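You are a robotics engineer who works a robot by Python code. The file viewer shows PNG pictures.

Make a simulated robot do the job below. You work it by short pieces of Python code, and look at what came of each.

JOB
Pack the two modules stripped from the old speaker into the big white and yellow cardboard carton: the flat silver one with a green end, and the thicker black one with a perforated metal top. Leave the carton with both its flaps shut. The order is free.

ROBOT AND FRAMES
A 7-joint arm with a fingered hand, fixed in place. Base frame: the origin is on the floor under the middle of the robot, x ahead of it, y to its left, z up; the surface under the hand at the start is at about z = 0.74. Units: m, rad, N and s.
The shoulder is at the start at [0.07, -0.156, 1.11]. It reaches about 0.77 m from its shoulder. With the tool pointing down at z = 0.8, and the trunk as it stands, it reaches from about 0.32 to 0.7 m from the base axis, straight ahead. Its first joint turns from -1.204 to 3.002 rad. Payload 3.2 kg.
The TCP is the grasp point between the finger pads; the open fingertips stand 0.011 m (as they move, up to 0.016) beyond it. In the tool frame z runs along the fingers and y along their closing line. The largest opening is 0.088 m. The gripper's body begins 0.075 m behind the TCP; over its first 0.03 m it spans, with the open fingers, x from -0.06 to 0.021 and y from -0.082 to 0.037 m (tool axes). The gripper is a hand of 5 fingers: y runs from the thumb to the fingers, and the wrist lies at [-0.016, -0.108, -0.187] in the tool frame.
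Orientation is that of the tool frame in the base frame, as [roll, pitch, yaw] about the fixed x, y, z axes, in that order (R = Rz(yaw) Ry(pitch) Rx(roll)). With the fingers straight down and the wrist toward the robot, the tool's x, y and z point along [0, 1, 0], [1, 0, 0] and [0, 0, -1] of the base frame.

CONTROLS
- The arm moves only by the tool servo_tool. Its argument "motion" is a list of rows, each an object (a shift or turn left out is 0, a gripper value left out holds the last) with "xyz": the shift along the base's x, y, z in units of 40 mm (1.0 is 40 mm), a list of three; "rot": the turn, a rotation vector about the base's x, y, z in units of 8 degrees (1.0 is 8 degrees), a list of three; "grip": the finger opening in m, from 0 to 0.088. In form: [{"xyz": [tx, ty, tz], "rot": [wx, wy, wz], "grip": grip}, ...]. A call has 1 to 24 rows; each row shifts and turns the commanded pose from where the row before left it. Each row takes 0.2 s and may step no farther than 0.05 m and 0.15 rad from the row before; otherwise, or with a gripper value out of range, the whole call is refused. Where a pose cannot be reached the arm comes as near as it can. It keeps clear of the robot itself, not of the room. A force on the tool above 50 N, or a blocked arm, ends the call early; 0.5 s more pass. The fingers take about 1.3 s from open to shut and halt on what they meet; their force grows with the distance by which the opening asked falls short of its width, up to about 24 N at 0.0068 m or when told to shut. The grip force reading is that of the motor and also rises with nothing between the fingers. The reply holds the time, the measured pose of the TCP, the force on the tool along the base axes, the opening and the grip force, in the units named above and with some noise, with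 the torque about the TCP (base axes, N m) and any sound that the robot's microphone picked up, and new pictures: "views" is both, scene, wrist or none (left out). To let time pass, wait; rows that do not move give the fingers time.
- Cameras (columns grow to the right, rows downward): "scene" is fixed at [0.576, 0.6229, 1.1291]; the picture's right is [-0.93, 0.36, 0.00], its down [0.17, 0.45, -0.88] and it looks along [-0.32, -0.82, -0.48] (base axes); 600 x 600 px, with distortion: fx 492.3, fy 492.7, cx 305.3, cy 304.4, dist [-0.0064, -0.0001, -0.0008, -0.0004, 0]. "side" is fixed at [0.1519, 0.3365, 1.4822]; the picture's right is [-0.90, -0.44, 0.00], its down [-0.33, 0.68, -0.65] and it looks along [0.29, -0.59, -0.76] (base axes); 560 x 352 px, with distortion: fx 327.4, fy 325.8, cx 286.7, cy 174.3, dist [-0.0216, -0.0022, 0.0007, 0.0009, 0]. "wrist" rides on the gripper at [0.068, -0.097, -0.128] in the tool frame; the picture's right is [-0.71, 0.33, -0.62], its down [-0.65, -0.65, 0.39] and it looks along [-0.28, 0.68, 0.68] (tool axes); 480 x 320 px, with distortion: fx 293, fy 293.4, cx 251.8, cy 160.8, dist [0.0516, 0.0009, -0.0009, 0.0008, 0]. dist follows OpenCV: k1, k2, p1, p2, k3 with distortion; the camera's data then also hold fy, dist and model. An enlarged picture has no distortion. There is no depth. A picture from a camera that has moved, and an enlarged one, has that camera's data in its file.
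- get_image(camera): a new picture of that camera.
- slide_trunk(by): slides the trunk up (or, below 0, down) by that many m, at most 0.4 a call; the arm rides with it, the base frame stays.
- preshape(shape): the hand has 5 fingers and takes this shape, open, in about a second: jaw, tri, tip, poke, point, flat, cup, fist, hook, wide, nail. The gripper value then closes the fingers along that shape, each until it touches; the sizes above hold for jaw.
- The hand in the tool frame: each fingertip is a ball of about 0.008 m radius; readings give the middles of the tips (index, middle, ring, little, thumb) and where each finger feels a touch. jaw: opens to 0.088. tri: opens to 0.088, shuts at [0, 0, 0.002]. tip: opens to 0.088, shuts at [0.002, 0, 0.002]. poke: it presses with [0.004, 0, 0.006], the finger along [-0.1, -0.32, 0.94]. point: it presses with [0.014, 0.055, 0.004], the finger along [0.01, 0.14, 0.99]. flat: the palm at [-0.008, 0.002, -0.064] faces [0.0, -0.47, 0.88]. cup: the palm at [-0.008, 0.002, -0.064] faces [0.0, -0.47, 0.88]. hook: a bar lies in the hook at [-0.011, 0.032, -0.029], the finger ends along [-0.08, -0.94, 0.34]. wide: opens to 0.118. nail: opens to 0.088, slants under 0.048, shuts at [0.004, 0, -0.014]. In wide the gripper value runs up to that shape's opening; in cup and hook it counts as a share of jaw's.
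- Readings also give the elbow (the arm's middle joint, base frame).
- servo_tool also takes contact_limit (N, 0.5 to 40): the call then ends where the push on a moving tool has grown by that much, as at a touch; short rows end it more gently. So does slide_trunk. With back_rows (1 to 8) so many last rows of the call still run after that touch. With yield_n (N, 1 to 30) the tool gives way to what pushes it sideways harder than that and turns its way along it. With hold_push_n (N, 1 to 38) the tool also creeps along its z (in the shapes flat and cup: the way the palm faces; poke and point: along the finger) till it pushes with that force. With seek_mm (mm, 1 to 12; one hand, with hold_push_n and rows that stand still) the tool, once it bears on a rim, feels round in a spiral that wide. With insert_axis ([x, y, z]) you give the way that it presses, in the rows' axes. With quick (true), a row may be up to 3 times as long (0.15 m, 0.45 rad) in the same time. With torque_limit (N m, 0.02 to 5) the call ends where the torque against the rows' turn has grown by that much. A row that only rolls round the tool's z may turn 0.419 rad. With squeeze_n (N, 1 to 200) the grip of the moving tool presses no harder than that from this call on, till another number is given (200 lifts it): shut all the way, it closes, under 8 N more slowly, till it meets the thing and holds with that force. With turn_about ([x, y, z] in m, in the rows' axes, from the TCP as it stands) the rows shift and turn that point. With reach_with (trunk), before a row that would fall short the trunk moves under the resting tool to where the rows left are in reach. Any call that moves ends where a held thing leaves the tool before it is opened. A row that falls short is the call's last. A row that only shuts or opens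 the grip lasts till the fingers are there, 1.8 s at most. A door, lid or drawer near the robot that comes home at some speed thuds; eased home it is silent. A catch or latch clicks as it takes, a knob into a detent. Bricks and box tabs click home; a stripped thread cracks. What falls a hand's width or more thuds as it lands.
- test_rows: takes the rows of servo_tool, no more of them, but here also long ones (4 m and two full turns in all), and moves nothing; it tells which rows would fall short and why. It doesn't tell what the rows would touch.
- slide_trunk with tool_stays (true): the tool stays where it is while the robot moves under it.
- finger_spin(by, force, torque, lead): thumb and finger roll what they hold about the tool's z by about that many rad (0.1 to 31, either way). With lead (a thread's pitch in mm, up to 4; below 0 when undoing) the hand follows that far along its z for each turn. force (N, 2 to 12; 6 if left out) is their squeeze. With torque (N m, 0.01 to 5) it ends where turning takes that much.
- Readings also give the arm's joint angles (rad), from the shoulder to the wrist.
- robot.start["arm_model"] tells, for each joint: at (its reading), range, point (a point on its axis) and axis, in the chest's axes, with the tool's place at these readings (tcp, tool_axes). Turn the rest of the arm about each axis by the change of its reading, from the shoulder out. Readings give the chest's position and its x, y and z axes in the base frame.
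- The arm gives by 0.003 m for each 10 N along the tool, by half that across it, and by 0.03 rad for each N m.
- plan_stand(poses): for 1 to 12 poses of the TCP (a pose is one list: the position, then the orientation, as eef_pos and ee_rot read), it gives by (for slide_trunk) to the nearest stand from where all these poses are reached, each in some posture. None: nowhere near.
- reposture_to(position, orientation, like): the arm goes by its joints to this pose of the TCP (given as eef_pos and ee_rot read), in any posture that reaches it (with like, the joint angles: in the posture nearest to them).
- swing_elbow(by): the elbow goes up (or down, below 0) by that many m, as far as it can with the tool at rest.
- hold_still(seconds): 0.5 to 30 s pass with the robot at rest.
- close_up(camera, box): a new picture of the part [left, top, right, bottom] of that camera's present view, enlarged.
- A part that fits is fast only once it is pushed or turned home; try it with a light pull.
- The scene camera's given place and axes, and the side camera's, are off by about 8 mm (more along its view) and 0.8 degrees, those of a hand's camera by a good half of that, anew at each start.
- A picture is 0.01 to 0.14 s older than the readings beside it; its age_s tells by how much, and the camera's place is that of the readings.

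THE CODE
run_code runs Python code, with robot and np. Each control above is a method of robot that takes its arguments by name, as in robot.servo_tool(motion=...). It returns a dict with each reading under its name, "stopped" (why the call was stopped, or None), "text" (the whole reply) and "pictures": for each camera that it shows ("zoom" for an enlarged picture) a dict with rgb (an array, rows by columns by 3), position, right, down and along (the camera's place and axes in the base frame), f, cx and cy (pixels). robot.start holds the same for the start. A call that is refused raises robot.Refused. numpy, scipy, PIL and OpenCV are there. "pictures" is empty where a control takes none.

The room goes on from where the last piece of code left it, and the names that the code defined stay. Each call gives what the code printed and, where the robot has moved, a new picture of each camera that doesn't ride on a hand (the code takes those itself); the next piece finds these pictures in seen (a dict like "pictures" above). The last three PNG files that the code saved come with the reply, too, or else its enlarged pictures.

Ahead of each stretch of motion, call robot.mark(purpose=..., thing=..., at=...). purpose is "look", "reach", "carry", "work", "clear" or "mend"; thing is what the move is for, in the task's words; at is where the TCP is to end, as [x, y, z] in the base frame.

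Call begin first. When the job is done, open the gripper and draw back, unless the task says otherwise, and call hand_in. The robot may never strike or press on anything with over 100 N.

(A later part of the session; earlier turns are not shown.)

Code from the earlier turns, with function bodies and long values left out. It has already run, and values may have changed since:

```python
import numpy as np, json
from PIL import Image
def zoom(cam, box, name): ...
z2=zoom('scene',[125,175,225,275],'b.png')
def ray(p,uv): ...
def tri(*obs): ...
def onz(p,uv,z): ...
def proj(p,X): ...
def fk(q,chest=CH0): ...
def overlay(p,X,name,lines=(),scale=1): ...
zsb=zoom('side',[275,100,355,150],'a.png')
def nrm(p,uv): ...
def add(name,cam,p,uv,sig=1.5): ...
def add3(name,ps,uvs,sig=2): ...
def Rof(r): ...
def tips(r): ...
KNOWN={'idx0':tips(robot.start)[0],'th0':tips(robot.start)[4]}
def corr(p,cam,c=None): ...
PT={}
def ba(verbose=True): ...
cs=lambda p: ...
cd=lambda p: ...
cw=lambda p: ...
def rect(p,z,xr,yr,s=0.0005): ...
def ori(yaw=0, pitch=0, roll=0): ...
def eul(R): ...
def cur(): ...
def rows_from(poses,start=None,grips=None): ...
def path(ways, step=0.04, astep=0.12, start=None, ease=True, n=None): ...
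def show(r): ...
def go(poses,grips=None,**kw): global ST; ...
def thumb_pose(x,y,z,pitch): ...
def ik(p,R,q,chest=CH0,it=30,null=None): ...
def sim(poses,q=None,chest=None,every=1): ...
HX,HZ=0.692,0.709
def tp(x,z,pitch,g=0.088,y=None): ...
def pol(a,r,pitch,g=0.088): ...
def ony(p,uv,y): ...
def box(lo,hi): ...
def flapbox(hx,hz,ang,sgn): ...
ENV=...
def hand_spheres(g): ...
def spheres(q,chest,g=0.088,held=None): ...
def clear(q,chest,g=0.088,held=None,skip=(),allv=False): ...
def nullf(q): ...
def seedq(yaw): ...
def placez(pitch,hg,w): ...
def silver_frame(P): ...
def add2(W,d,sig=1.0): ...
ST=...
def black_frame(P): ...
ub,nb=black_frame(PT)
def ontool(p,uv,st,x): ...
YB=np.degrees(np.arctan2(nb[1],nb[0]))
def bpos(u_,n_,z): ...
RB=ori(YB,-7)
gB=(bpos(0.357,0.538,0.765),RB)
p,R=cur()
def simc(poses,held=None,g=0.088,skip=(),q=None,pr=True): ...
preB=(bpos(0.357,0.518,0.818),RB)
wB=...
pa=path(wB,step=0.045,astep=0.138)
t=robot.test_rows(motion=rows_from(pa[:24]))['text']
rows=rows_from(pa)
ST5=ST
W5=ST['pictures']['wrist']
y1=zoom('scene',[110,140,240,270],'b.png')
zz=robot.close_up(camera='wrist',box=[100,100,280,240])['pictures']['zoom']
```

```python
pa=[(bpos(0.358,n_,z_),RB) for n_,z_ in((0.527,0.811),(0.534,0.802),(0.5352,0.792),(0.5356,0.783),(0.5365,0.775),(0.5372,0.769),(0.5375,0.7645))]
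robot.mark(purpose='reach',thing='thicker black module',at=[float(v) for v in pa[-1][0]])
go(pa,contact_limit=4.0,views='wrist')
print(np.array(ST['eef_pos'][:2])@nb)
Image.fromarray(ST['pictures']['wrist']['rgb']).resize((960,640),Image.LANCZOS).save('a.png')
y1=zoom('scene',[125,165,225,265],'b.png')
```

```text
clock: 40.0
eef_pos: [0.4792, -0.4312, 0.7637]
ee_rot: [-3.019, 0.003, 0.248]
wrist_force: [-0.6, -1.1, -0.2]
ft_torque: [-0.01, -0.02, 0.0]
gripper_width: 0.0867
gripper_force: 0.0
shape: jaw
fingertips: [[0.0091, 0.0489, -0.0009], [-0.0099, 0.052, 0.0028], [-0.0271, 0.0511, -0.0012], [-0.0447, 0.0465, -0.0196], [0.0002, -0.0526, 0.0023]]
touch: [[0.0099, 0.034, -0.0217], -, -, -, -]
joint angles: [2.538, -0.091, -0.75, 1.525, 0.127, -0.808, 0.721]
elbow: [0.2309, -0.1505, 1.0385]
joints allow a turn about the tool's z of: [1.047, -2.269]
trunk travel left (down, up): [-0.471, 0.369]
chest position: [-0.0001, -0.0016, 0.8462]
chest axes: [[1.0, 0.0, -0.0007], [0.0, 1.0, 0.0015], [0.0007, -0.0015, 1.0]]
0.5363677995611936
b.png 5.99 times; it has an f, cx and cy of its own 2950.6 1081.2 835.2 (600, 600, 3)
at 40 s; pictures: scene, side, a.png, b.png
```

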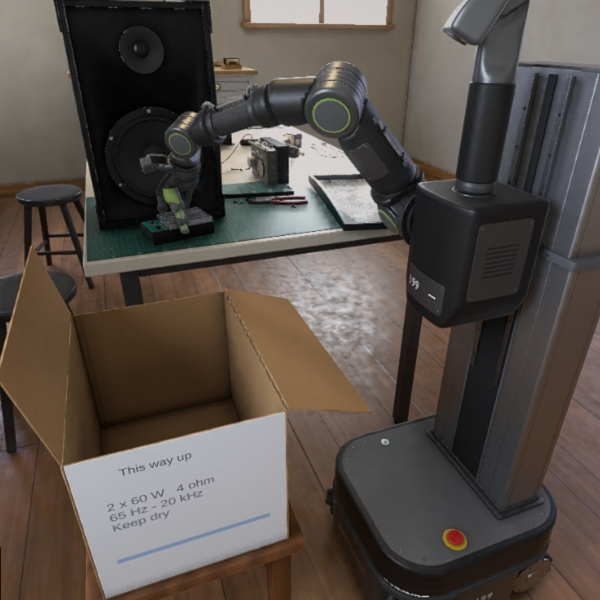

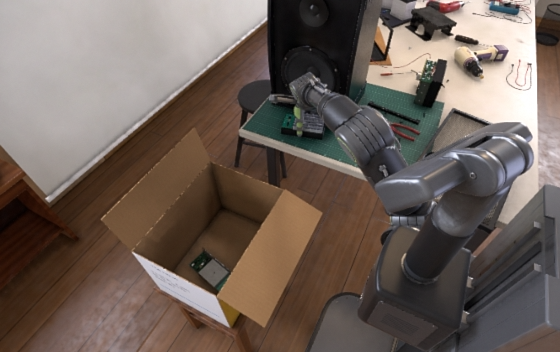

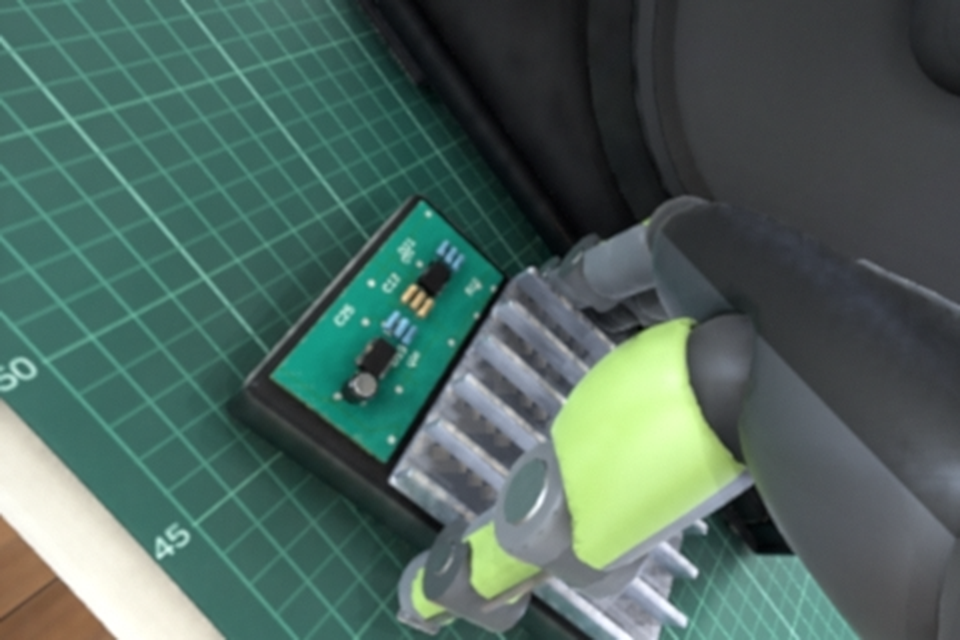

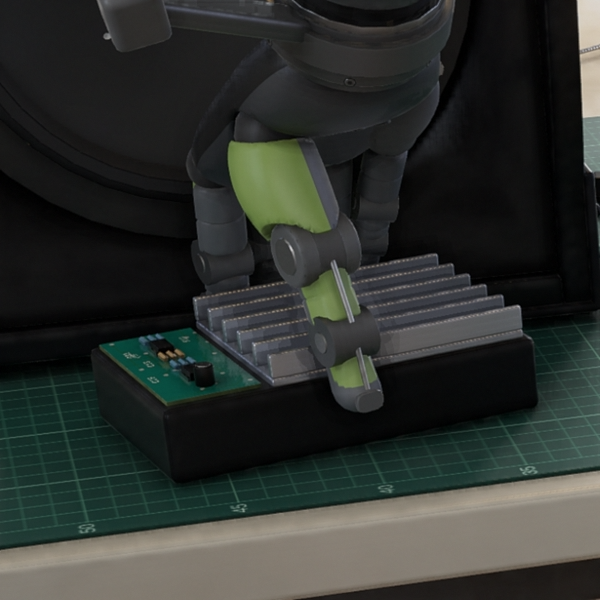

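```python
ST=robot.servo_tool(motion=[{'grip':0.0}],views='wrist');print(ST['text'])
Image.fromarray(ST['pictures']['wrist']['rgb']).resize((960,640),Image.LANCZOS).save('a.png')
y1=zoom('scene',[125,165,225,265],'b.png')
y2=zoom('side',[180,230,260,300],'c.png')
```

```text
clock: 41.0
eef_pos: [0.4782, -0.431, 0.7639]
ee_rot: [-3.017, 0.003, 0.248]
wrist_force: [-0.5, 1.4, 0.3]
mean force: [-0.05, -0.3, -0.06]
ft_torque: [0.01, -0.02, 0.04]
gripper_width: 0.079
gripper_force: 24.2
shape: jaw
fingertips: [[0.009, 0.0478, -0.0006], [-0.0096, 0.0448, 0.004], [-0.0283, 0.0451, -0.0006], [-0.0454, 0.0416, -0.0173], [-0.0007, -0.0481, 0.0024]]
touch: [[0.0097, 0.0348, -0.0177], [-0.0102, 0.0385, 0.0041], [-0.0279, 0.0382, 0.0007], [-0.0462, 0.0328, -0.0223], [-0.0005, -0.0422, -0.0008]]
joint angles: [2.538, -0.091, -0.75, 1.527, 0.129, -0.81, 0.719]
elbow: [0.2309, -0.1505, 1.0385]
joints allow a turn about the tool's z of: [1.047, -2.269]
trunk travel left (down, up): [-0.471, 0.369]
chest position: [-0.0002, -0.0014, 0.8462]
chest axes: [[1.0, 0.0, -0.0006], [0.0, 1.0, 0.0011], [0.0006, -0.0011, 1.0]]
b.png 5.99 times; it has an f, cx and cy of its own 2950.6 1081.2 835.2 (600, 600, 3)
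c.png 4.93 times; it has an f, cx and cy of its own 1614.6 610.7 -276.3 (350, 560, 3)
at 41 s; pictures: scene, side, a.png, b.png, c.png
```

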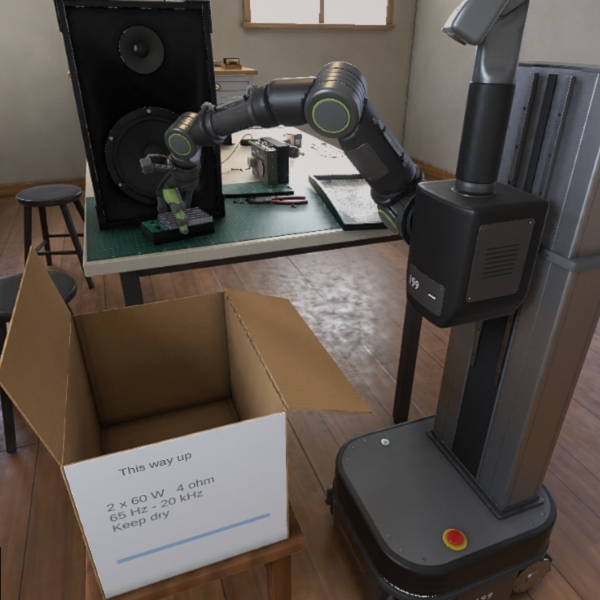

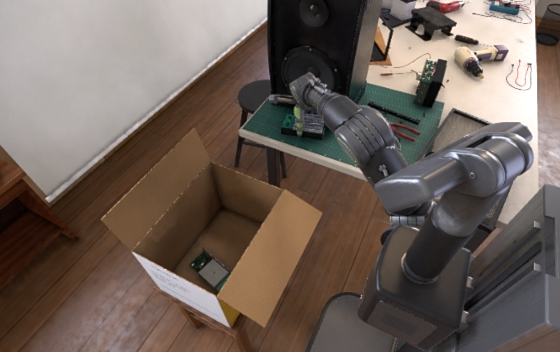

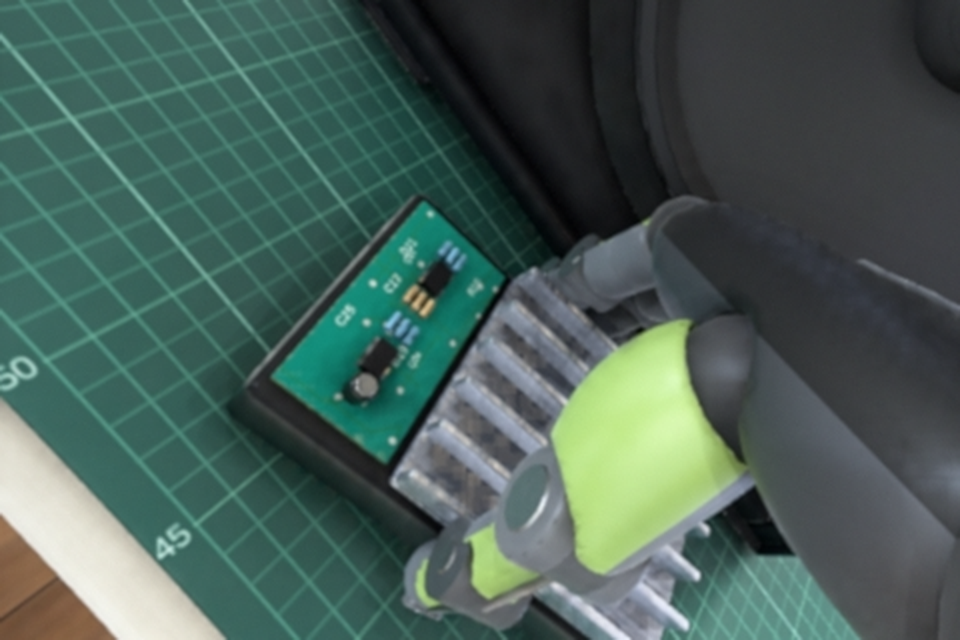

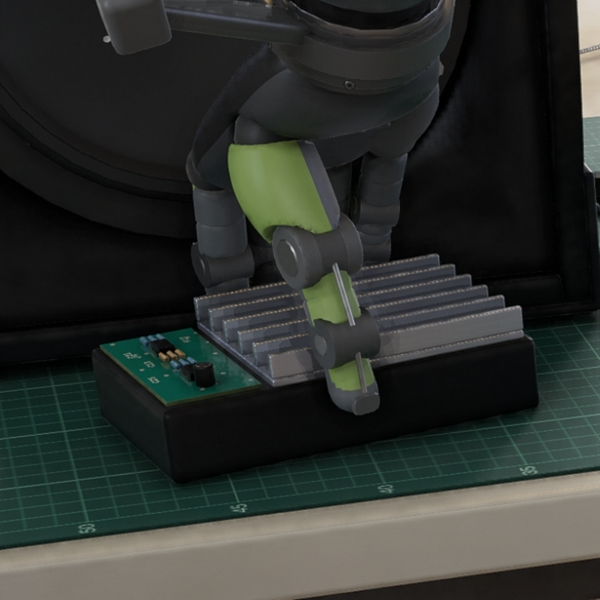

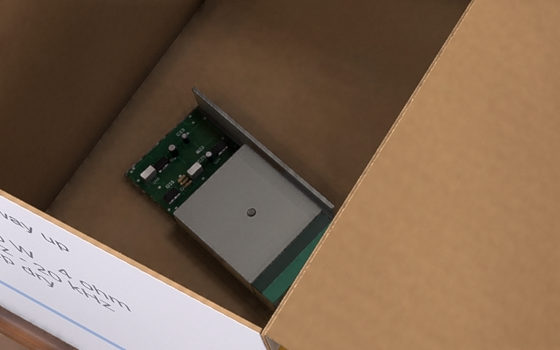

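```python
FLOOR=0.454
a=onz(cd(y2),(196,88),FLOOR+0.026);b=onz(cd(y2),(333,207),FLOOR+0.026);c=onz(cd(y2),(125,176),FLOOR+0.002);print(a,b,c,onz(cd(y2),(252,212),FLOOR+0.019))
us=(b-a);us[2]=0;us/=np.linalg.norm(us);ns=np.array([us[1],-us[0],0]);ns*=np.sign(ns[1])
ENV['silver']=(np.r_[(a+us*0.077+ns*0.034)[:2],FLOOR+0.013],np.stack([us,ns,[0,0,1]],1),np.array([0.079,0.035,0.013]))
cB,RBb,hB=ENV.pop('black');p,R=cur()
HB=np.array([R.T@(cB+RBb@(hB*np.array([i,j,k]))-p) for i in(-1,0,1) for j in(-1,1) for k in(-1,1)]);print(HB[[0,1,2,3,8,9,10,11]])
res=[];q=np.array([1.6,-0.2,0,0.8,-0.7,-1.0,2.0]);chest=np.array(ST['chest position'])
for yaw in(-60,-70,-80,-90,-100):
   for pitch in(-9,-12,-15):
    R_=ori(yaw,pitch);z=FLOOR-(HB@R_.T)[:,2].min()
    for x in np.arange(0.535,0.60,0.01):
        for y in (-0.105,-0.095,-0.085,-0.075):
            qq,e=ik(np.array([x,y,z]),R_,q,chest,it=10,null=nullf)
            if e<0.001 and qq[3]>0.45:
                q=qq;res.append((clear(qq,chest,held=HB,allv=True)[:3],yaw,pitch,float(round(x,3)),y,round(float(z),4),np.round(qq,2)))
res.sort(key=lambda b:-b[0][0][0])
for pt in(-9,-12,-15):
    for b_ in [b_ for b_ in res if b_[2]==pt][:4]: print(b_)
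```

```text
[ 0.645  -0.0071  0.48  ] [0.514  0.0232 0.48  ] [0.6606 0.0599 0.456 ] [0.5622 0.0476 0.473 ]
[[-0.0727  0.0404  0.0162]
 [-0.0729  0.0353 -0.0245]
 [-0.0729 -0.0361  0.0258]
 [-0.073  -0.0411 -0.0149]
 [ 0.0653  0.04    0.0159]
 [ 0.0651  0.0349 -0.0248]
 [ 0.0651 -0.0364  0.0254]
 [ 0.065  -0.0415 -0.0153]]
([(0.023, 'near', 'fore'), (0.025, 'flapN', 'fore'), (0.025, 'wy-', 'hand')], -80, -9, 0.575, -0.095, 0.4763, array([ 1.74, -0.28,  0.02,  0.89, -0.57, -0.98,  2.03]))
([(0.023, 'far', 'cam'), (0.024, 'near', 'fore'), (0.025, 'wy-', 'hand')], -80, -9, 0.585, -0.095, 0.4763, array([ 1.68, -0.27,  0.02,  0.78, -0.56, -1.03,  2.  ]))
([(0.023, 'far', 'cam'), (0.023, 'near', 'fore'), (0.025, 'flapN', 'fore')], -80, -9, 0.585, -0.085, 0.4763, array([ 1.66, -0.29,  0.02,  0.74, -0.56, -1.05,  2.  ]))
([(0.023, 'near', 'fore'), (0.025, 'flapN', 'fore'), (0.027, 'far', 'cam')], -90, -9, 0.565, -0.095, 0.4763, array([ 1.71, -0.29,  0.02,  0.84, -0.52, -1.07,  2.15]))
([(0.027, 'silver', 'held'), (0.028, 'near', 'fore'), (0.029, 'flapN', 'fore')], -80, -12, 0.575, -0.085, 0.4783, array([ 1.75, -0.28,  0.02,  0.89, -0.5 , -0.96,  1.99]))
([(0.027, 'far', 'cam'), (0.028, 'near', 'fore'), (0.03, 'flapN', 'fore')], -90, -12, 0.565, -0.095, 0.4783, array([ 1.75, -0.27,  0.02,  0.89, -0.46, -1.02,  2.12]))
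([(0.027, 'far', 'cam'), (0.027, 'near', 'fore'), (0.029, 'flapN', 'fore')], -90, -12, 0.565, -0.085, 0.4783, array([ 1.74, -0.29,  0.02,  0.86, -0.46, -1.04,  2.13]))
([(0.027, 'near', 'fore'), (0.029, 'flapN', 'fore'), (0.033, 'wy-', 'hand')], -100, -12, 0.545, -0.095, 0.4783, array([ 1.79, -0.28,  0.03,  0.97, -0.41, -1.05,  2.27]))
([(0.029, 'near', 'fore'), (0.031, 'flapN', 'fore'), (0.037, 'far', 'cam')], -90, -15, 0.555, -0.085, 0.4801, array([ 1.82, -0.28,  0.03,  1.  , -0.4 , -0.95,  2.11]))
([(0.029, 'near', 'fore'), (0.032, 'flapN', 'fore'), (0.032, 'wy-', 'hand')], -100, -15, 0.545, -0.095, 0.4801, array([ 1.83, -0.26,  0.02,  1.02, -0.36, -0.99,  2.23]))
([(0.029, 'near', 'fore'), (0.031, 'flapN', 'fore'), (0.036, 'far', 'cam')], -100, -15, 0.545, -0.085, 0.4801, array([ 1.82, -0.28,  0.03,  1.  , -0.36, -1.01,  2.25]))
([(0.028, 'silver', 'held'), (0.029, 'near', 'fore'), (0.031, 'wy-', 'hand')], -80, -15, 0.565, -0.085, 0.4801, array([ 1.82, -0.27,  0.03,  1.01, -0.44, -0.89,  1.96]))
at 41 s; pictures: none, as the robot has not moved
```

```python
RP=ori(-84,-11);PB=np.array([0.571,-0.09,FLOOR-(HB@RP.T)[:,2].min()]);print(PB)
p,R=cur()
w=[(p+[0,0.003,0.018],R),(p+[0.008,0.04,0.042],R),((0.53,-0.26,0.812),ori(-79,-8)),((0.563,-0.135,0.79),ori(-82,-10)),((0.571,-0.092,0.73),RP),((0.571,-0.09,0.66),RP),((0.571,-0.09,0.57),RP)]
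pc=path(w,step=0.034);print(len(pc))
q=simc(pc,held=HB,g=0.08)
t=robot.test_rows(motion=rows_from(pc+[(PB,RP)]))['text'];print(t)
if t.startswith('every'):
    robot.mark(purpose='carry',thing='black module into the carton',at=[float(v) for v in PB])
    go(pc,views='wrist')
    Image.fromarray(ST['pictures']['wrist']['rgb']).resize((960,640),Image.LANCZOS).save('a.png')
    q=np.array(ST['joint angles']);ch=np.array(ST['chest position'])
    for z in(0.55,0.52,0.49,0.474):
        q,e=ik(np.r_[PB[:2],z],RP,q,ch);print(z,np.round(q,2),clear(q,ch,held=HB,allv=True)[:3])
```

```text
[ 0.571  -0.09    0.4776]
18
0 [ 0.478 -0.428  0.782] [ 2.74  0.14 -0.49  1.51 -0.4  -0.89  1.03] 0.000 (0.006, 'speaker', 'hand')
1 [ 0.483 -0.403  0.803] [ 2.83  0.24 -0.32  1.5  -0.63 -1.02  1.2 ] 0.000 (0.031, 'speaker', 'hand')
2 [ 0.492 -0.371  0.808] [ 2.84  0.24 -0.21  1.51 -0.69 -1.09  1.3 ] 0.000 (0.043, 'table', 'held')
3 [ 0.503 -0.339  0.81 ] [ 2.81  0.2  -0.14  1.5  -0.68 -1.14  1.37] 0.000 (0.045, 'table', 'held')
4 [ 0.514 -0.307  0.811] [ 2.77  0.14 -0.1   1.46 -0.63 -1.17  1.42] 0.000 (0.046, 'table', 'held')
5 [ 0.525 -0.276  0.812] [ 2.73  0.07 -0.06  1.42 -0.57 -1.21  1.46] 0.000 (0.047, 'table', 'held')
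6 [ 0.535 -0.243  0.812] [ 2.69  0.   -0.03  1.36 -0.5  -1.25  1.5 ] 0.000 (0.049, 'table', 'held')
7 [ 0.544 -0.211  0.809] [ 2.64 -0.06 -0.01  1.3  -0.44 -1.29  1.53] 0.000 (0.065, 'table', 'held')
8 [ 0.552 -0.179  0.803] [ 2.59 -0.13  0.    1.23 -0.39 -1.33  1.57] 0.000 (0.072, 'wy-', 'held')
9 [ 0.56  -0.148  0.795] [ 2.53 -0.19  0.02  1.15 -0.34 -1.37  1.62] 0.000 (0.063, 'wy-', 'held')
10 [ 0.566 -0.119  0.779] [ 2.47 -0.24  0.03  1.09 -0.3  -1.39  1.67] 0.000 (0.055, 'wy-', 'held')
11 [ 0.57  -0.099  0.752] [ 2.4  -0.28  0.03  1.07 -0.28 -1.37  1.73] 0.000 (0.048, 'wy-', 'hand')
12 [ 0.571 -0.091  0.72 ] [ 2.35 -0.3   0.03  1.09 -0.27 -1.31  1.78] 0.000 (0.042, 'wy-', 'hand')
13 [ 0.571 -0.09   0.686] [ 2.3  -0.31  0.03  1.12 -0.28 -1.24  1.82] 0.000 (0.035, 'wy-', 'hand')
14 [ 0.571 -0.09   0.652] [ 2.24 -0.31  0.03  1.13 -0.3  -1.18  1.86] 0.000 (0.034, 'wy-', 'hand')
15 [ 0.571 -0.09   0.619] [ 2.17 -0.31  0.03  1.13 -0.33 -1.12  1.9 ] 0.000 (0.034, 'wy-', 'hand')
16 [ 0.571 -0.09   0.585] [ 2.09 -0.31  0.03  1.1  -0.36 -1.07  1.94] 0.000 (0.034, 'wy-', 'hand')
17 [ 0.571 -0.09   0.57 ] [ 2.05 -0.31  0.03  1.09 -0.38 -1.05  1.96] 0.000 (0.034, 'wy-', 'hand')
every row is in reach
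fingertips at the last pose, as now bent (base frame): [[0.587, -0.136, 0.469], [0.568, -0.134, 0.465], [0.55, -0.137, 0.469], [0.533, -0.139, 0.486], [0.568, -0.043, 0.485]]
clock: 45.7
eef_pos: [0.5746, -0.0895, 0.5713]
ee_rot: [-2.949, -0.007, 0.106]
wrist_force: [0.0, 0.2, -2.5]
ft_torque: [0.0, -0.01, 0.0]
gripper_width: 0.0774
gripper_force: 23.9
shape: jaw
fingertips: [[0.0082, 0.0452, -0.0006], [-0.0099, 0.0448, 0.003], [-0.0286, 0.044, -0.0001], [-0.0454, 0.0406, -0.0169], [-0.0005, -0.0464, 0.0029]]
touch: [[0.0091, 0.0382, -0.0125], [-0.0094, 0.0394, 0.0036], [-0.0277, 0.0395, 0.0009], [-0.0466, 0.0346, -0.0211], [0.0, -0.0404, 0.0006]]
joint angles: [2.044, -0.236, 0.136, 1.08, -0.532, -1.087, 2.023]
elbow: [0.2987, -0.093, 0.9311]
joints allow a turn about the tool's z of: [0.349, -3.142]
trunk travel left (down, up): [-0.471, 0.369]
chest position: [0.0015, -0.0017, 0.8441]
chest axes: [[1.0, 0.0, -0.0015], [0.0, 1.0, 0.0007], [0.0015, -0.0007, 1.0]]
0.55 [ 2.   -0.24  0.13  1.08 -0.54 -1.06  2.04] [(0.03, 'far', 'cam'), (0.031, 'flapF', 'cam'), (0.032, 'wy-', 'hand')]
0.52 [ 1.9  -0.25  0.1   1.02 -0.55 -1.03  2.06] [(0.03, 'far', 'cam'), (0.032, 'wy-', 'hand'), (0.038, 'flapF', 'cam')]
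0.49 [ 1.8  -0.26  0.08  0.94 -0.56 -1.01  2.08] [(0.03, 'far', 'cam'), (0.032, 'wy-', 'hand'), (0.036, 'near', 'fore')]
0.474 [ 1.74 -0.26  0.07  0.89 -0.57 -1.    2.08] [(0.025, 'near', 'fore'), (0.027, 'flapN', 'fore'), (0.03, 'far', 'cam')]
at 46 s; pictures: scene, side, a.png
```

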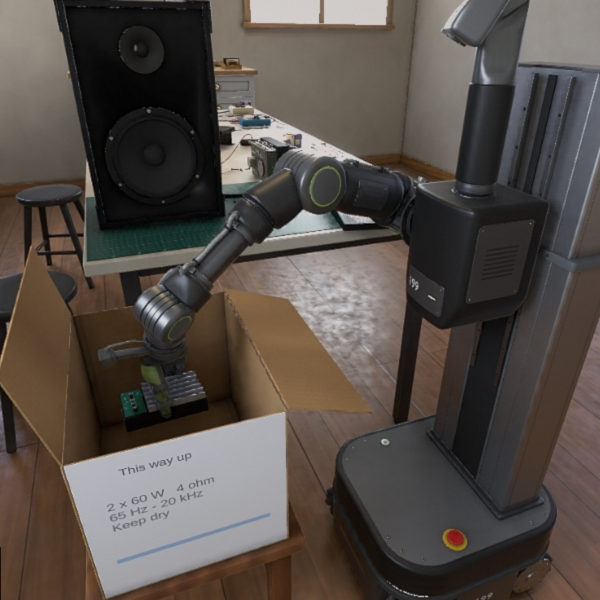

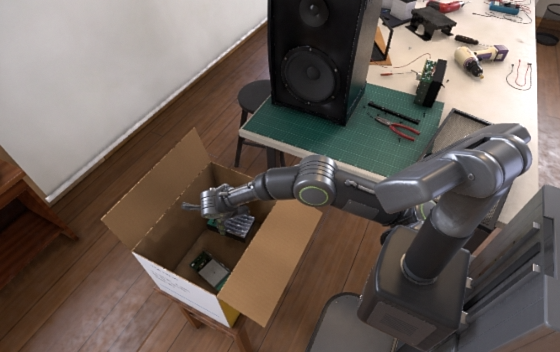

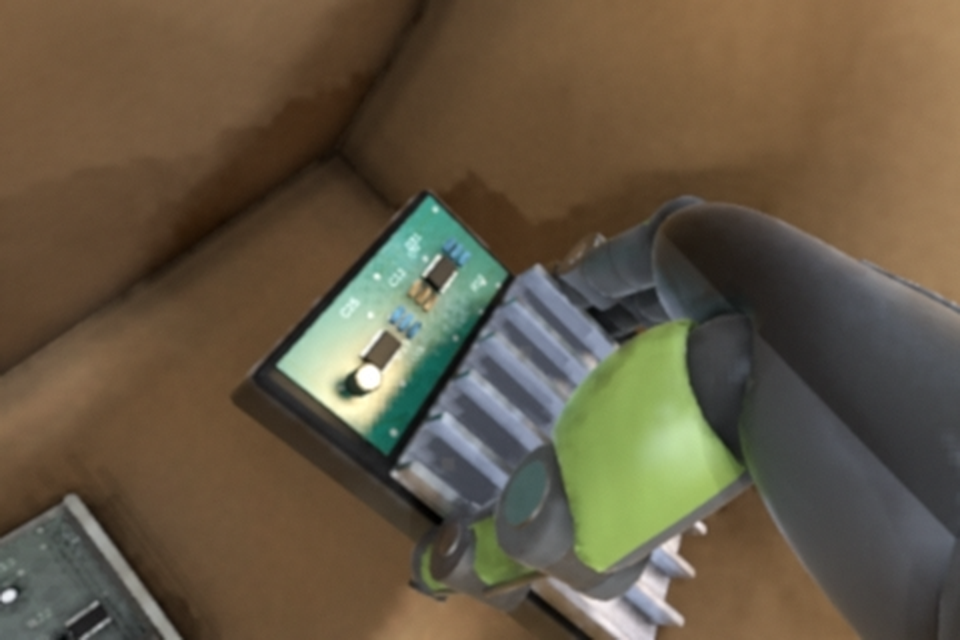

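```python
RP2=ori(-84,-9.5)
pa=path([((0.572,-0.09,0.495),RP2)],step=0.026);go(pa)
if not ST['stopped']:
    x_,y_=ST['eef_pos'][:2]
    pa=[(np.array([x_,y_,z]),RP2) for z in(0.489,0.484,0.480,0.476,0.472,0.469)]
    go(pa,contact_limit=4.0,views='wrist')
    Image.fromarray(ST['pictures']['wrist']['rgb']).resize((960,640),Image.LANCZOS).save('a.png')
    print(clear(np.array(ST['joint angles']),np.array(ST['chest position']),held=HB,allv=True)[:3])
y2=zoom('side',[160,170,300,300],'c.png')
```

```text
clock: 46.9
eef_pos: [0.5703, -0.0895, 0.4933]
ee_rot: [-2.975, 0.004, 0.098]
wrist_force: [0.0, 0.3, -3.4]
ft_torque: [0.02, -0.08, 0.02]
gripper_width: 0.0774
gripper_force: 24.3
shape: jaw
fingertips: [[0.0082, 0.0452, -0.0006], [-0.0099, 0.0448, 0.003], [-0.0286, 0.044, -0.0001], [-0.0454, 0.0406, -0.0169], [-0.0005, -0.0464, 0.0029]]
touch: [[0.0094, 0.0377, -0.0116], [-0.01, 0.0392, 0.0038], [-0.0278, 0.0389, 0.0011], [-0.0465, 0.0341, -0.0206], [0.0003, -0.0408, 0.0017]]
joint angles: [1.791, -0.246, 0.119, 0.925, -0.628, -1.047, 2.114]
elbow: [0.311, -0.0927, 0.8715]
joints allow a turn about the tool's z of: [0.175, -0.873]
trunk travel left (down, up): [-0.471, 0.369]
chest position: [0.0022, -0.0017, 0.8455]
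chest axes: [[1.0, 0.0, -0.0016], [0.0, 1.0, 0.0007], [0.0016, -0.0007, 1.0]]
clock: 48.6
eef_pos: [0.5705, -0.0923, 0.4772]
ee_rot: [-2.979, 0.002, 0.104]
wrist_force: [-0.4, 0.2, -1.3]
ft_torque: [-0.05, 0.07, -0.01]
gripper_width: 0.0776
gripper_force: 24.2
shape: jaw
fingertips: [[0.0082, 0.0452, -0.0006], [-0.0101, 0.0446, 0.0037], [-0.0286, 0.0451, -0.0004], [-0.0454, 0.0425, -0.0171], [-0.0008, -0.0462, 0.0016]]
touch: [[0.0096, 0.0386, -0.0123], [-0.0107, 0.04, 0.0038], [-0.0276, 0.0389, 0.0013], [-0.0453, 0.0344, -0.0227], [-0.0006, -0.0407, 0.0014]]
joint angles: [1.735, -0.255, 0.098, 0.88, -0.632, -1.035, 2.115]
elbow: [0.3109, -0.0911, 0.8593]
joints allow a turn about the tool's z of: [0.175, -0.873]
trunk travel left (down, up): [-0.472, 0.368]
chest position: [0.002, -0.0016, 0.8455]
chest axes: [[1.0, 0.0, -0.0013], [0.0, 1.0, 0.0005], [0.0013, -0.0005, 1.0]]
stopped in row 6: the force on the tool changed by as much as was asked; the commanded pose now lies on the row's line, as far along as the tool got
[(0.025, 'near', 'fore'), (0.027, 'flapN', 'fore'), (0.03, 'far', 'cam')]
c.png 2.66 times; it has an f, cx and cy of its own 871.2 432.1 11.6 (350, 560, 3)
at 49 s; pictures: scene, side, a.png, c.png
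```

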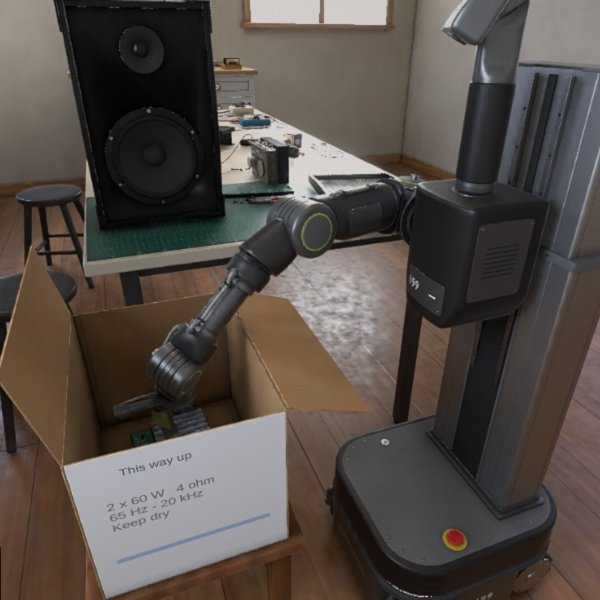

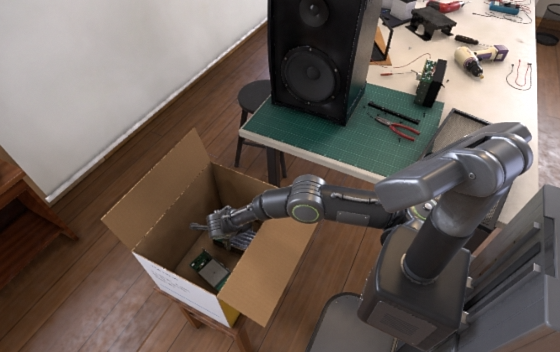

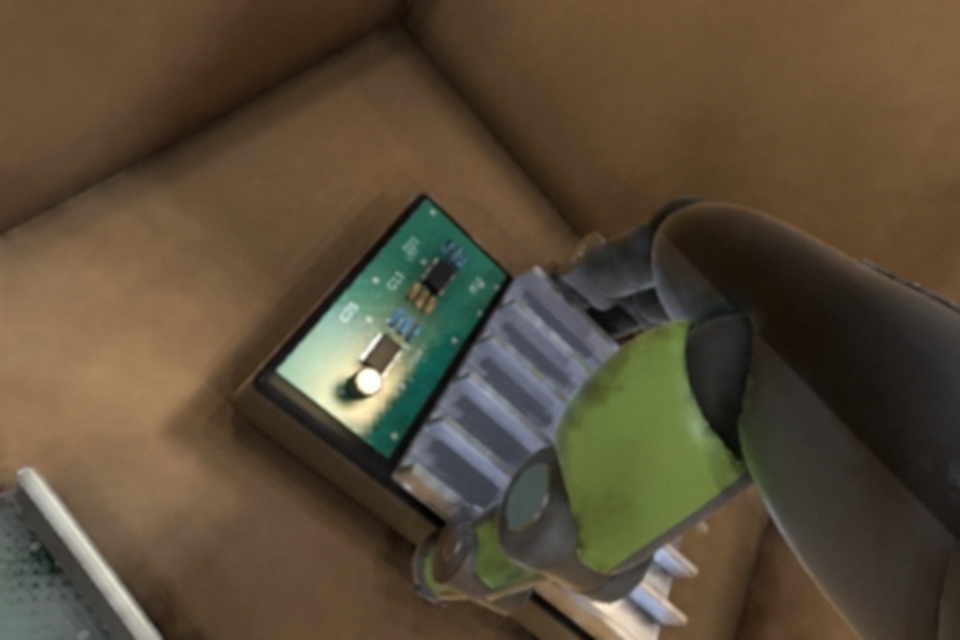

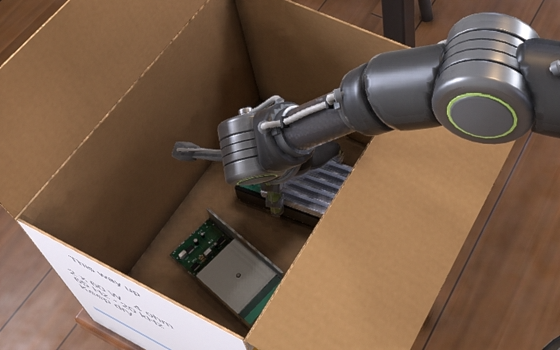

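```python
p,R=cur()
robot.mark(purpose='clear',thing='black module',at=[float(p[0]),float(p[1]),float(p[2]+0.305)])
ST=robot.servo_tool(motion=[{'grip':0.088}],views='wrist');print(ST['text'])
Image.fromarray(ST['pictures']['wrist']['rgb']).resize((960,640),Image.LANCZOS).save('a.png')
q=np.array(ST['joint angles']);ch=np.array(ST['chest position'])
for dz in(0,0.03,0.06,0.1,0.15,0.2,0.25,0.305): print(dz,clear(q,ch+[0,0,dz],allv=True)[:3])
if ST['gripper_force']<3 and ST['gripper_width']>0.084 and 'touch' not in ST['text']:
    ST=robot.slide_trunk(by=0.305);print(ST['text'])
    r_=robot.get_image(camera='wrist');Image.fromarray(r_['pictures']['wrist']['rgb']).resize((960,640),Image.LANCZOS).save('b.png')
y2=zoom('side',[160,170,300,300],'c.png')
```

```text
clock: 50.2
eef_pos: [0.5708, -0.0918, 0.4769]
ee_rot: [-2.977, -0.004, 0.105]
wrist_force: [0.6, -1.0, 0.2]
mean force: [0.04, -0.68, -0.54]
ft_torque: [0.02, 0.01, 0.0]
gripper_width: 0.0846
gripper_force: 0.1
shape: jaw
fingertips: [[0.0082, 0.0452, -0.0006], [-0.0097, 0.0496, 0.0045], [-0.028, 0.0477, 0.0001], [-0.0451, 0.0438, -0.0182], [-0.001, -0.0521, 0.0023]]
touch: [[0.0081, 0.0378, 0.0011], -, -, -, -]
joint angles: [1.735, -0.253, 0.098, 0.881, -0.632, -1.031, 2.115]
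elbow: [0.3109, -0.0911, 0.8593]
joints allow a turn about the tool's z of: [0.175, -0.873]
trunk travel left (down, up): [-0.472, 0.368]
chest position: [0.0019, -0.0017, 0.8455]
chest axes: [[1.0, 0.0, -0.0012], [0.0, 1.0, 0.0007], [0.0012, -0.0007, 1.0]]
0 [(0.025, 'near', 'fore'), (0.027, 'flapN', 'fore'), (0.03, 'far', 'cam')]
0.03 [(0.03, 'far', 'cam'), (0.031, 'wy-', 'hand'), (0.046, 'near', 'fore')]
0.06 [(0.03, 'far', 'cam'), (0.031, 'wy-', 'hand'), (0.033, 'flapF', 'cam')]
0.1 [(0.031, 'wy-', 'hand'), (0.035, 'flapF', 'cam'), (0.037, 'far', 'cam')]
0.15 [(0.031, 'wy-', 'hand'), (0.047, 'flapF', 'cam'), (0.071, 'far', 'cam')]
0.2 [(0.031, 'wy-', 'hand'), (0.058, 'flapF', 'cam'), (0.091, 'far', 'hand')]
0.25 [(0.041, 'wy-', 'hand'), (0.073, 'flapF', 'cam'), (0.094, 'far', 'hand')]
0.305 [(0.072, 'wy-', 'hand'), (0.106, 'flapF', 'hand'), (0.113, 'far', 'hand')]
c.png 2.66 times; it has an f, cx and cy of its own 871.2 432.1 11.6 (350, 560, 3)
at 50 s; pictures: scene, side, a.png, c.png
```

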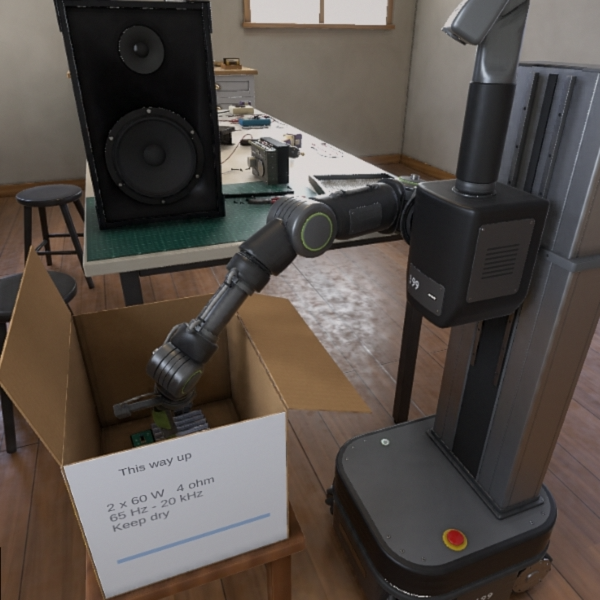

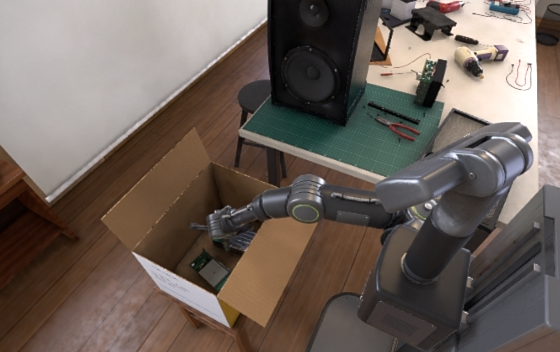

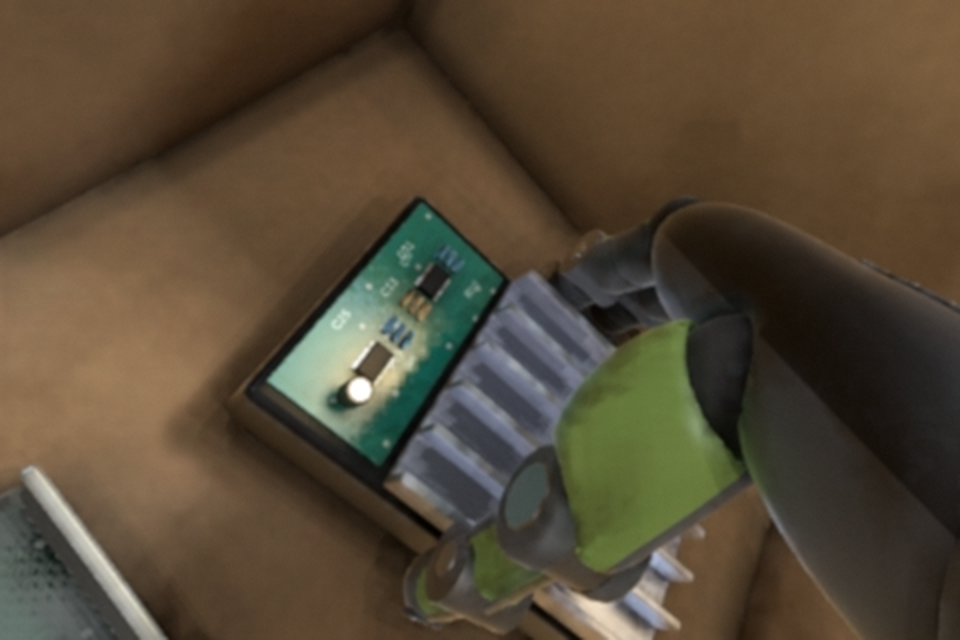

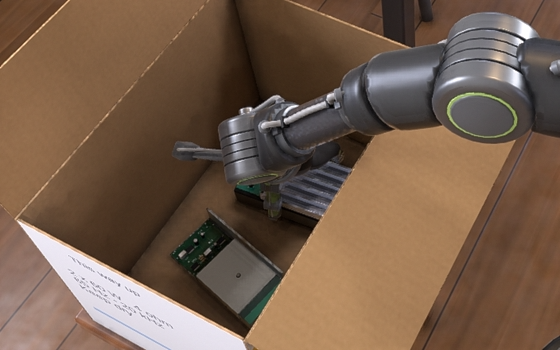

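```python
ST=robot.slide_trunk(by=0.305);print(ST['text'])
r_=robot.get_image(camera='wrist');Image.fromarray(r_['pictures']['wrist']['rgb']).resize((960,640),Image.LANCZOS).save('b.png')
y2=zoom('side',[90,120,330,335],'c.png')
y1=zoom('scene',[0,230,380,600],'a.png')
```

```text
clock: 54.5
eef_pos: [0.5713, -0.0909, 0.7813]
ee_rot: [-2.978, -0.004, 0.105]
wrist_force: [-0.2, 0.2, 0.4]
ft_torque: [-0.01, 0.02, 0.01]
gripper_width: 0.0861
gripper_force: 0.2
shape: jaw
fingertips: [[0.0089, 0.0508, -0.0006], [-0.01, 0.051, 0.0042], [-0.028, 0.0477, 0.0001], [-0.0456, 0.0438, -0.0203], [-0.0007, -0.053, 0.0029]]
joint angles: [1.74, -0.251, 0.101, 0.887, -0.635, -1.031, 2.117]
elbow: [0.3089, -0.0916, 1.1576]
trunk travel left (down, up): [-0.777, 0.063]
chest position: [0.0018, -0.0008, 1.1493]
chest axes: [[1.0, 0.0, -0.0012], [0.0, 1.0, 0.0006], [0.0012, -0.0006, 1.0]]
c.png 1.60 times; it has an f, cx and cy of its own 523.2 404.9 88.2 (350, 560, 3)
a.png 1.57 times; it has an f, cx and cy of its own 774.0 481.8 124.7 (600, 600, 3)
at 55 s; pictures: scene, side, b.png, c.png, a.png
```

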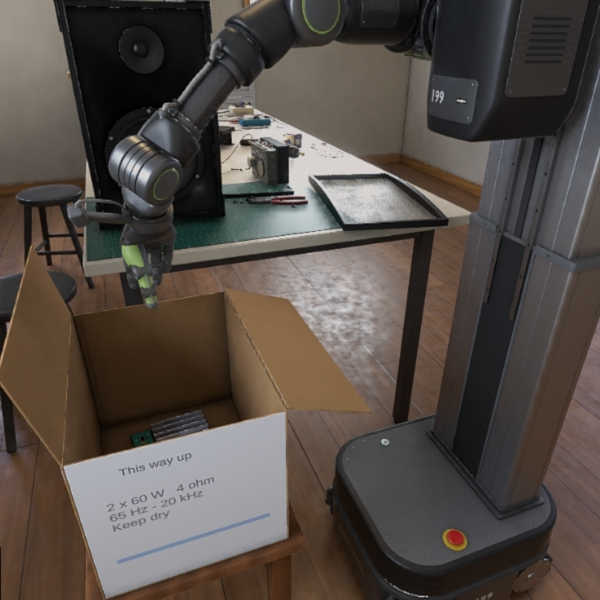

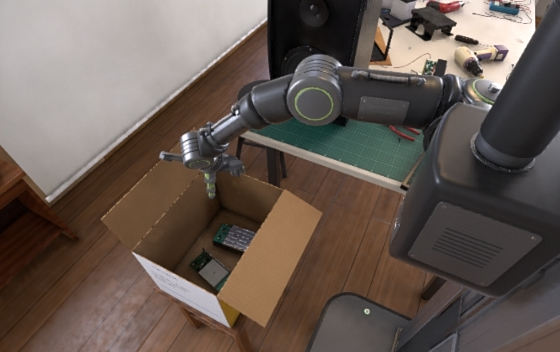

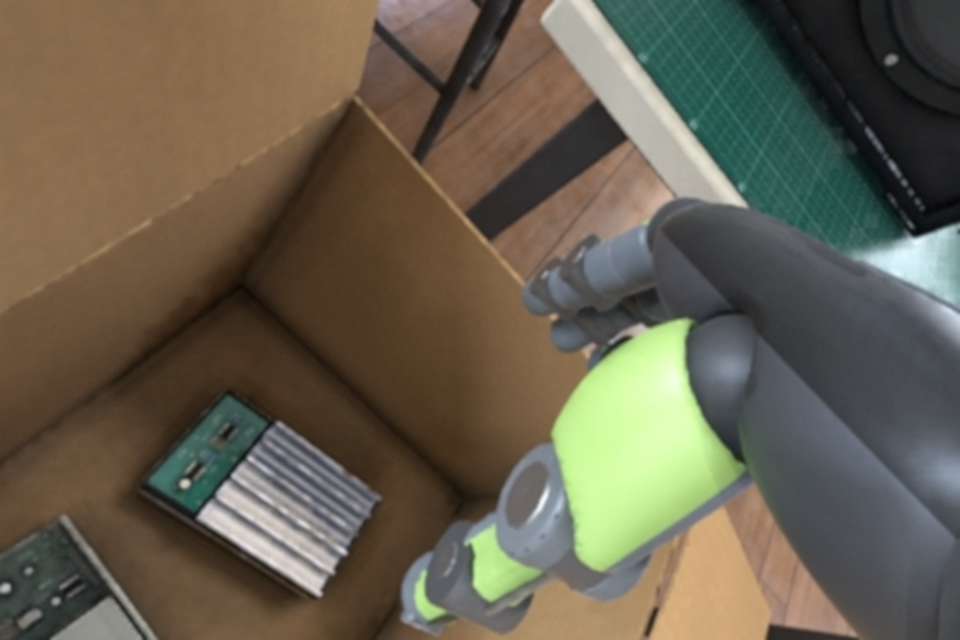

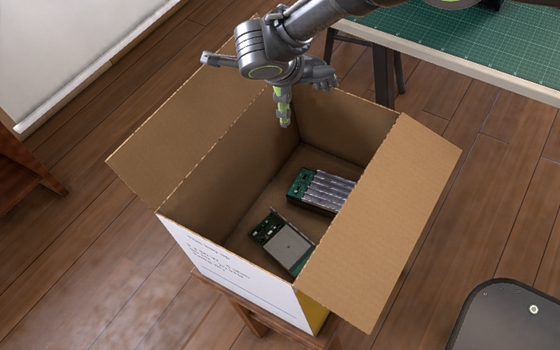

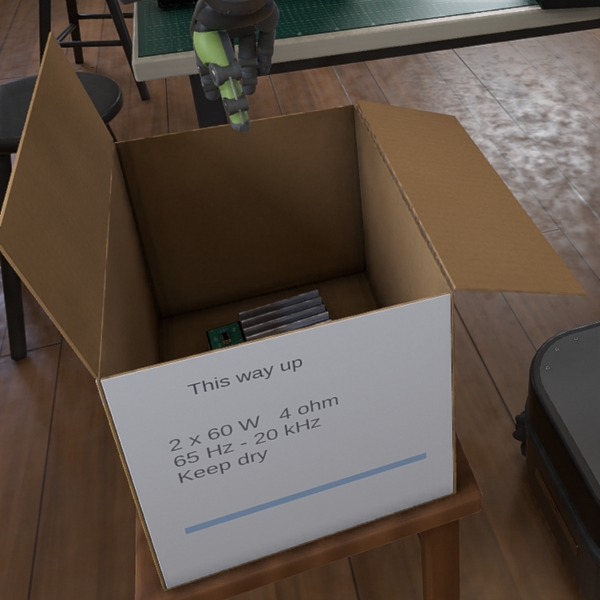

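```python
for nm,a,b in(('flapF+y',(0,246),(105,160)),('flapN+y',(584,294),(368,334)),('flapN-y',(454,115),(461,151)),('hingeN+y',(454,289),(292,286)),('hingeN-y',(359,100),(401,113)),('hingeF+y',(98,378),(156,211))): print(nm,*tri((cs(y1),a),(cd(y2),b)))
print(ony(cs(y1),(50,33),-0.196))
G=0.046;YF=-0.085
def fp(x,z,pitch,g=G,yaw=0):
    R=ori(yaw,pitch);return np.array([x,YF-0.01,z])-R@np.array([-0.01,g/2+0.0083,0.003]),R
def fpol(a,r,pitch):
    a=np.radians(a);return fp(HX-r*np.cos(a),HZ+r*np.sin(a),pitch)
w1=[((0.595,-0.088,0.83),ori(-55,2)),((0.645,-0.085,0.86),ori(-20,18)),fp(0.715,0.874,26),fp(0.750,0.856,23),fp(0.750,0.825,18),fpol(116,0.112,15)]
pa1=path(w1,step=0.034,astep=0.135);print(len(pa1))
w2=[fpol(a,0.110,pt) for a,pt in((105,14),(90,12),(75,10),(60,8),(45,7),(30,6),(18,5),(10,5))]
pa2=path(w2,step=0.022,start=pa1[-1]);print(len(pa2))
q=simc(pa1,g=G)
print(robot.test_rows(motion=rows_from(pa1+pa2[1::2]))['text'])
q=simc(pa2,g=G,q=q,skip=('flapF',))
```

```text
flapF+y [0.7233 0.1651 0.8388] [0.0036, 0.0036]
flapN+y [0.3019 0.1631 0.6683] [0.0004, 0.0004]
flapN-y [ 0.3028 -0.1915  0.6714] [0.0007, 0.0007]
hingeN+y [0.4254 0.165  0.7128] [0.0001, 0.0001]
hingeN-y [ 0.4245 -0.1885  0.7166] [0.0014, 0.0014]
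hingeF+y [0.693  0.1624 0.7092] [0.0005, 0.0005]
[ 0.7255 -0.196   0.8392]
16
11
0 [ 0.574 -0.09   0.789] [ 1.78 -0.29  0.05  0.95 -0.6  -0.98  2.08] 0.000 (0.093, 'wy-', 'hand')
1 [ 0.578 -0.09   0.802] [ 1.85 -0.32  0.04  1.03 -0.65 -0.92  2.04] 0.000 (0.103, 'flapF', 'hand')
2 [ 0.584 -0.089  0.814] [ 1.9  -0.35  0.04  1.09 -0.72 -0.87  2.  ] 0.000 (0.097, 'flapF', 'hand')
3 [ 0.59  -0.088  0.824] [ 1.94 -0.36  0.04  1.15 -0.8  -0.81  1.98] 0.000 (0.091, 'flapF', 'hand')
4 [ 0.597 -0.088  0.833] [ 1.98 -0.37  0.04  1.21 -0.89 -0.74  1.98] 0.000 (0.084, 'flapF', 'hand')
5 [ 0.605 -0.087  0.84 ] [ 2.02 -0.39  0.04  1.29 -1.03 -0.65  2.03] 0.000 (0.076, 'flapF', 'hand')
6 [ 0.614 -0.086  0.847] [ 2.05 -0.39  0.04  1.34 -1.21 -0.58  2.11] 0.000 (0.068, 'flapF', 'hand')
7 [ 0.624 -0.086  0.853] [ 2.07 -0.38  0.03  1.39 -1.43 -0.52  2.23] 0.000 (0.059, 'flapF', 'hand')
8 [ 0.635 -0.085  0.858] [ 2.07 -0.35  0.03  1.41 -1.7  -0.48  2.38] 0.000 (0.051, 'flapF', 'hand')
9 [ 0.646 -0.085  0.86 ] [ 2.05 -0.32  0.03  1.43 -2.   -0.47  2.54] 0.000 (0.043, 'flapF', 'hand')
10 [ 0.658 -0.085  0.862] [ 2.03 -0.25  0.03  1.43 -2.35 -0.48  2.74] 0.000 (0.037, 'flapF', 'hand')
11 [ 0.671 -0.085  0.863] [ 2.   -0.18  0.04  1.4  -2.67 -0.49  2.89] 0.000 (0.03, 'flapF', 'hand')
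12 [ 0.691 -0.085  0.862] [ 1.93 -0.12  0.04  1.29 -2.86 -0.46  2.98] 0.011 (0.024, 'flapF', 'hand')
13 [ 0.72  -0.085  0.848] [ 1.79 -0.13 -0.01  1.02 -2.82 -0.29  2.93] 0.000 (0.018, 'flapF', 'hand')
14 [ 0.719 -0.085  0.816] [ 1.67 -0.16 -0.09  0.85 -2.66 -0.13  2.83] 0.000 (0.011, 'flapF', 'hand')
15 [ 0.71  -0.085  0.804] [ 1.66 -0.16 -0.09  0.85 -2.58 -0.1   2.77] 0.000 (0.004, 'flapF', 'hand')
every row is in reach
fingertips at the last pose, as now bent (base frame): [[0.604, -0.076, 0.743], [0.605, -0.095, 0.738], [0.602, -0.113, 0.742], [0.596, -0.129, 0.76], [0.501, -0.086, 0.731]]
0 [ 0.699 -0.085  0.808] [ 1.73 -0.14 -0.02  0.96 -2.61 -0.15  2.74] 0.000 (0.083, 'far', 'hand')
1 [ 0.68  -0.085  0.813] [ 1.82 -0.12  0.03  1.12 -2.68 -0.2   2.77] 0.000 (0.094, 'far', 'hand')
2 [ 0.66  -0.085  0.815] [ 1.9  -0.11  0.04  1.26 -2.73 -0.23  2.82] 0.000 (0.103, 'far', 'hand')
3 [ 0.64  -0.085  0.814] [ 1.95 -0.12  0.04  1.37 -2.78 -0.26  2.88] 0.000 (0.102, 'far', 'hand')
4 [ 0.62  -0.085  0.809] [ 1.99 -0.13  0.05  1.46 -2.82 -0.28  2.93] 0.000 (0.102, 'far', 'hand')
5 [ 0.602 -0.085  0.801] [ 2.   -0.14  0.04  1.52 -2.85 -0.31  2.98] 0.000 (0.101, 'far', 'hand')
6 [ 0.585 -0.085  0.788] [ 1.99 -0.14  0.05  1.57 -2.86 -0.36  3.  ] 0.003 (0.1, 'far', 'hand')
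7 [ 0.572 -0.085  0.773] [ 1.97 -0.13  0.06  1.59 -2.86 -0.39  3.  ] 0.005 (0.096, 'wy-', 'hand')
8 [ 0.561 -0.085  0.756] [ 1.92 -0.13  0.06  1.59 -2.86 -0.42  3.  ] 0.007 (0.082, 'wy-', 'hand')
9 [ 0.554 -0.085  0.737] [ 1.87 -0.12  0.06  1.56 -2.86 -0.44  3.  ] 0.008 (0.069, 'wy-', 'hand')
10 [ 0.552 -0.085  0.728] [ 1.83 -0.12  0.06  1.54 -2.86 -0.45  3.  ] 0.009 (0.063, 'wy-', 'hand')
at 55 s; pictures: scene, side
```

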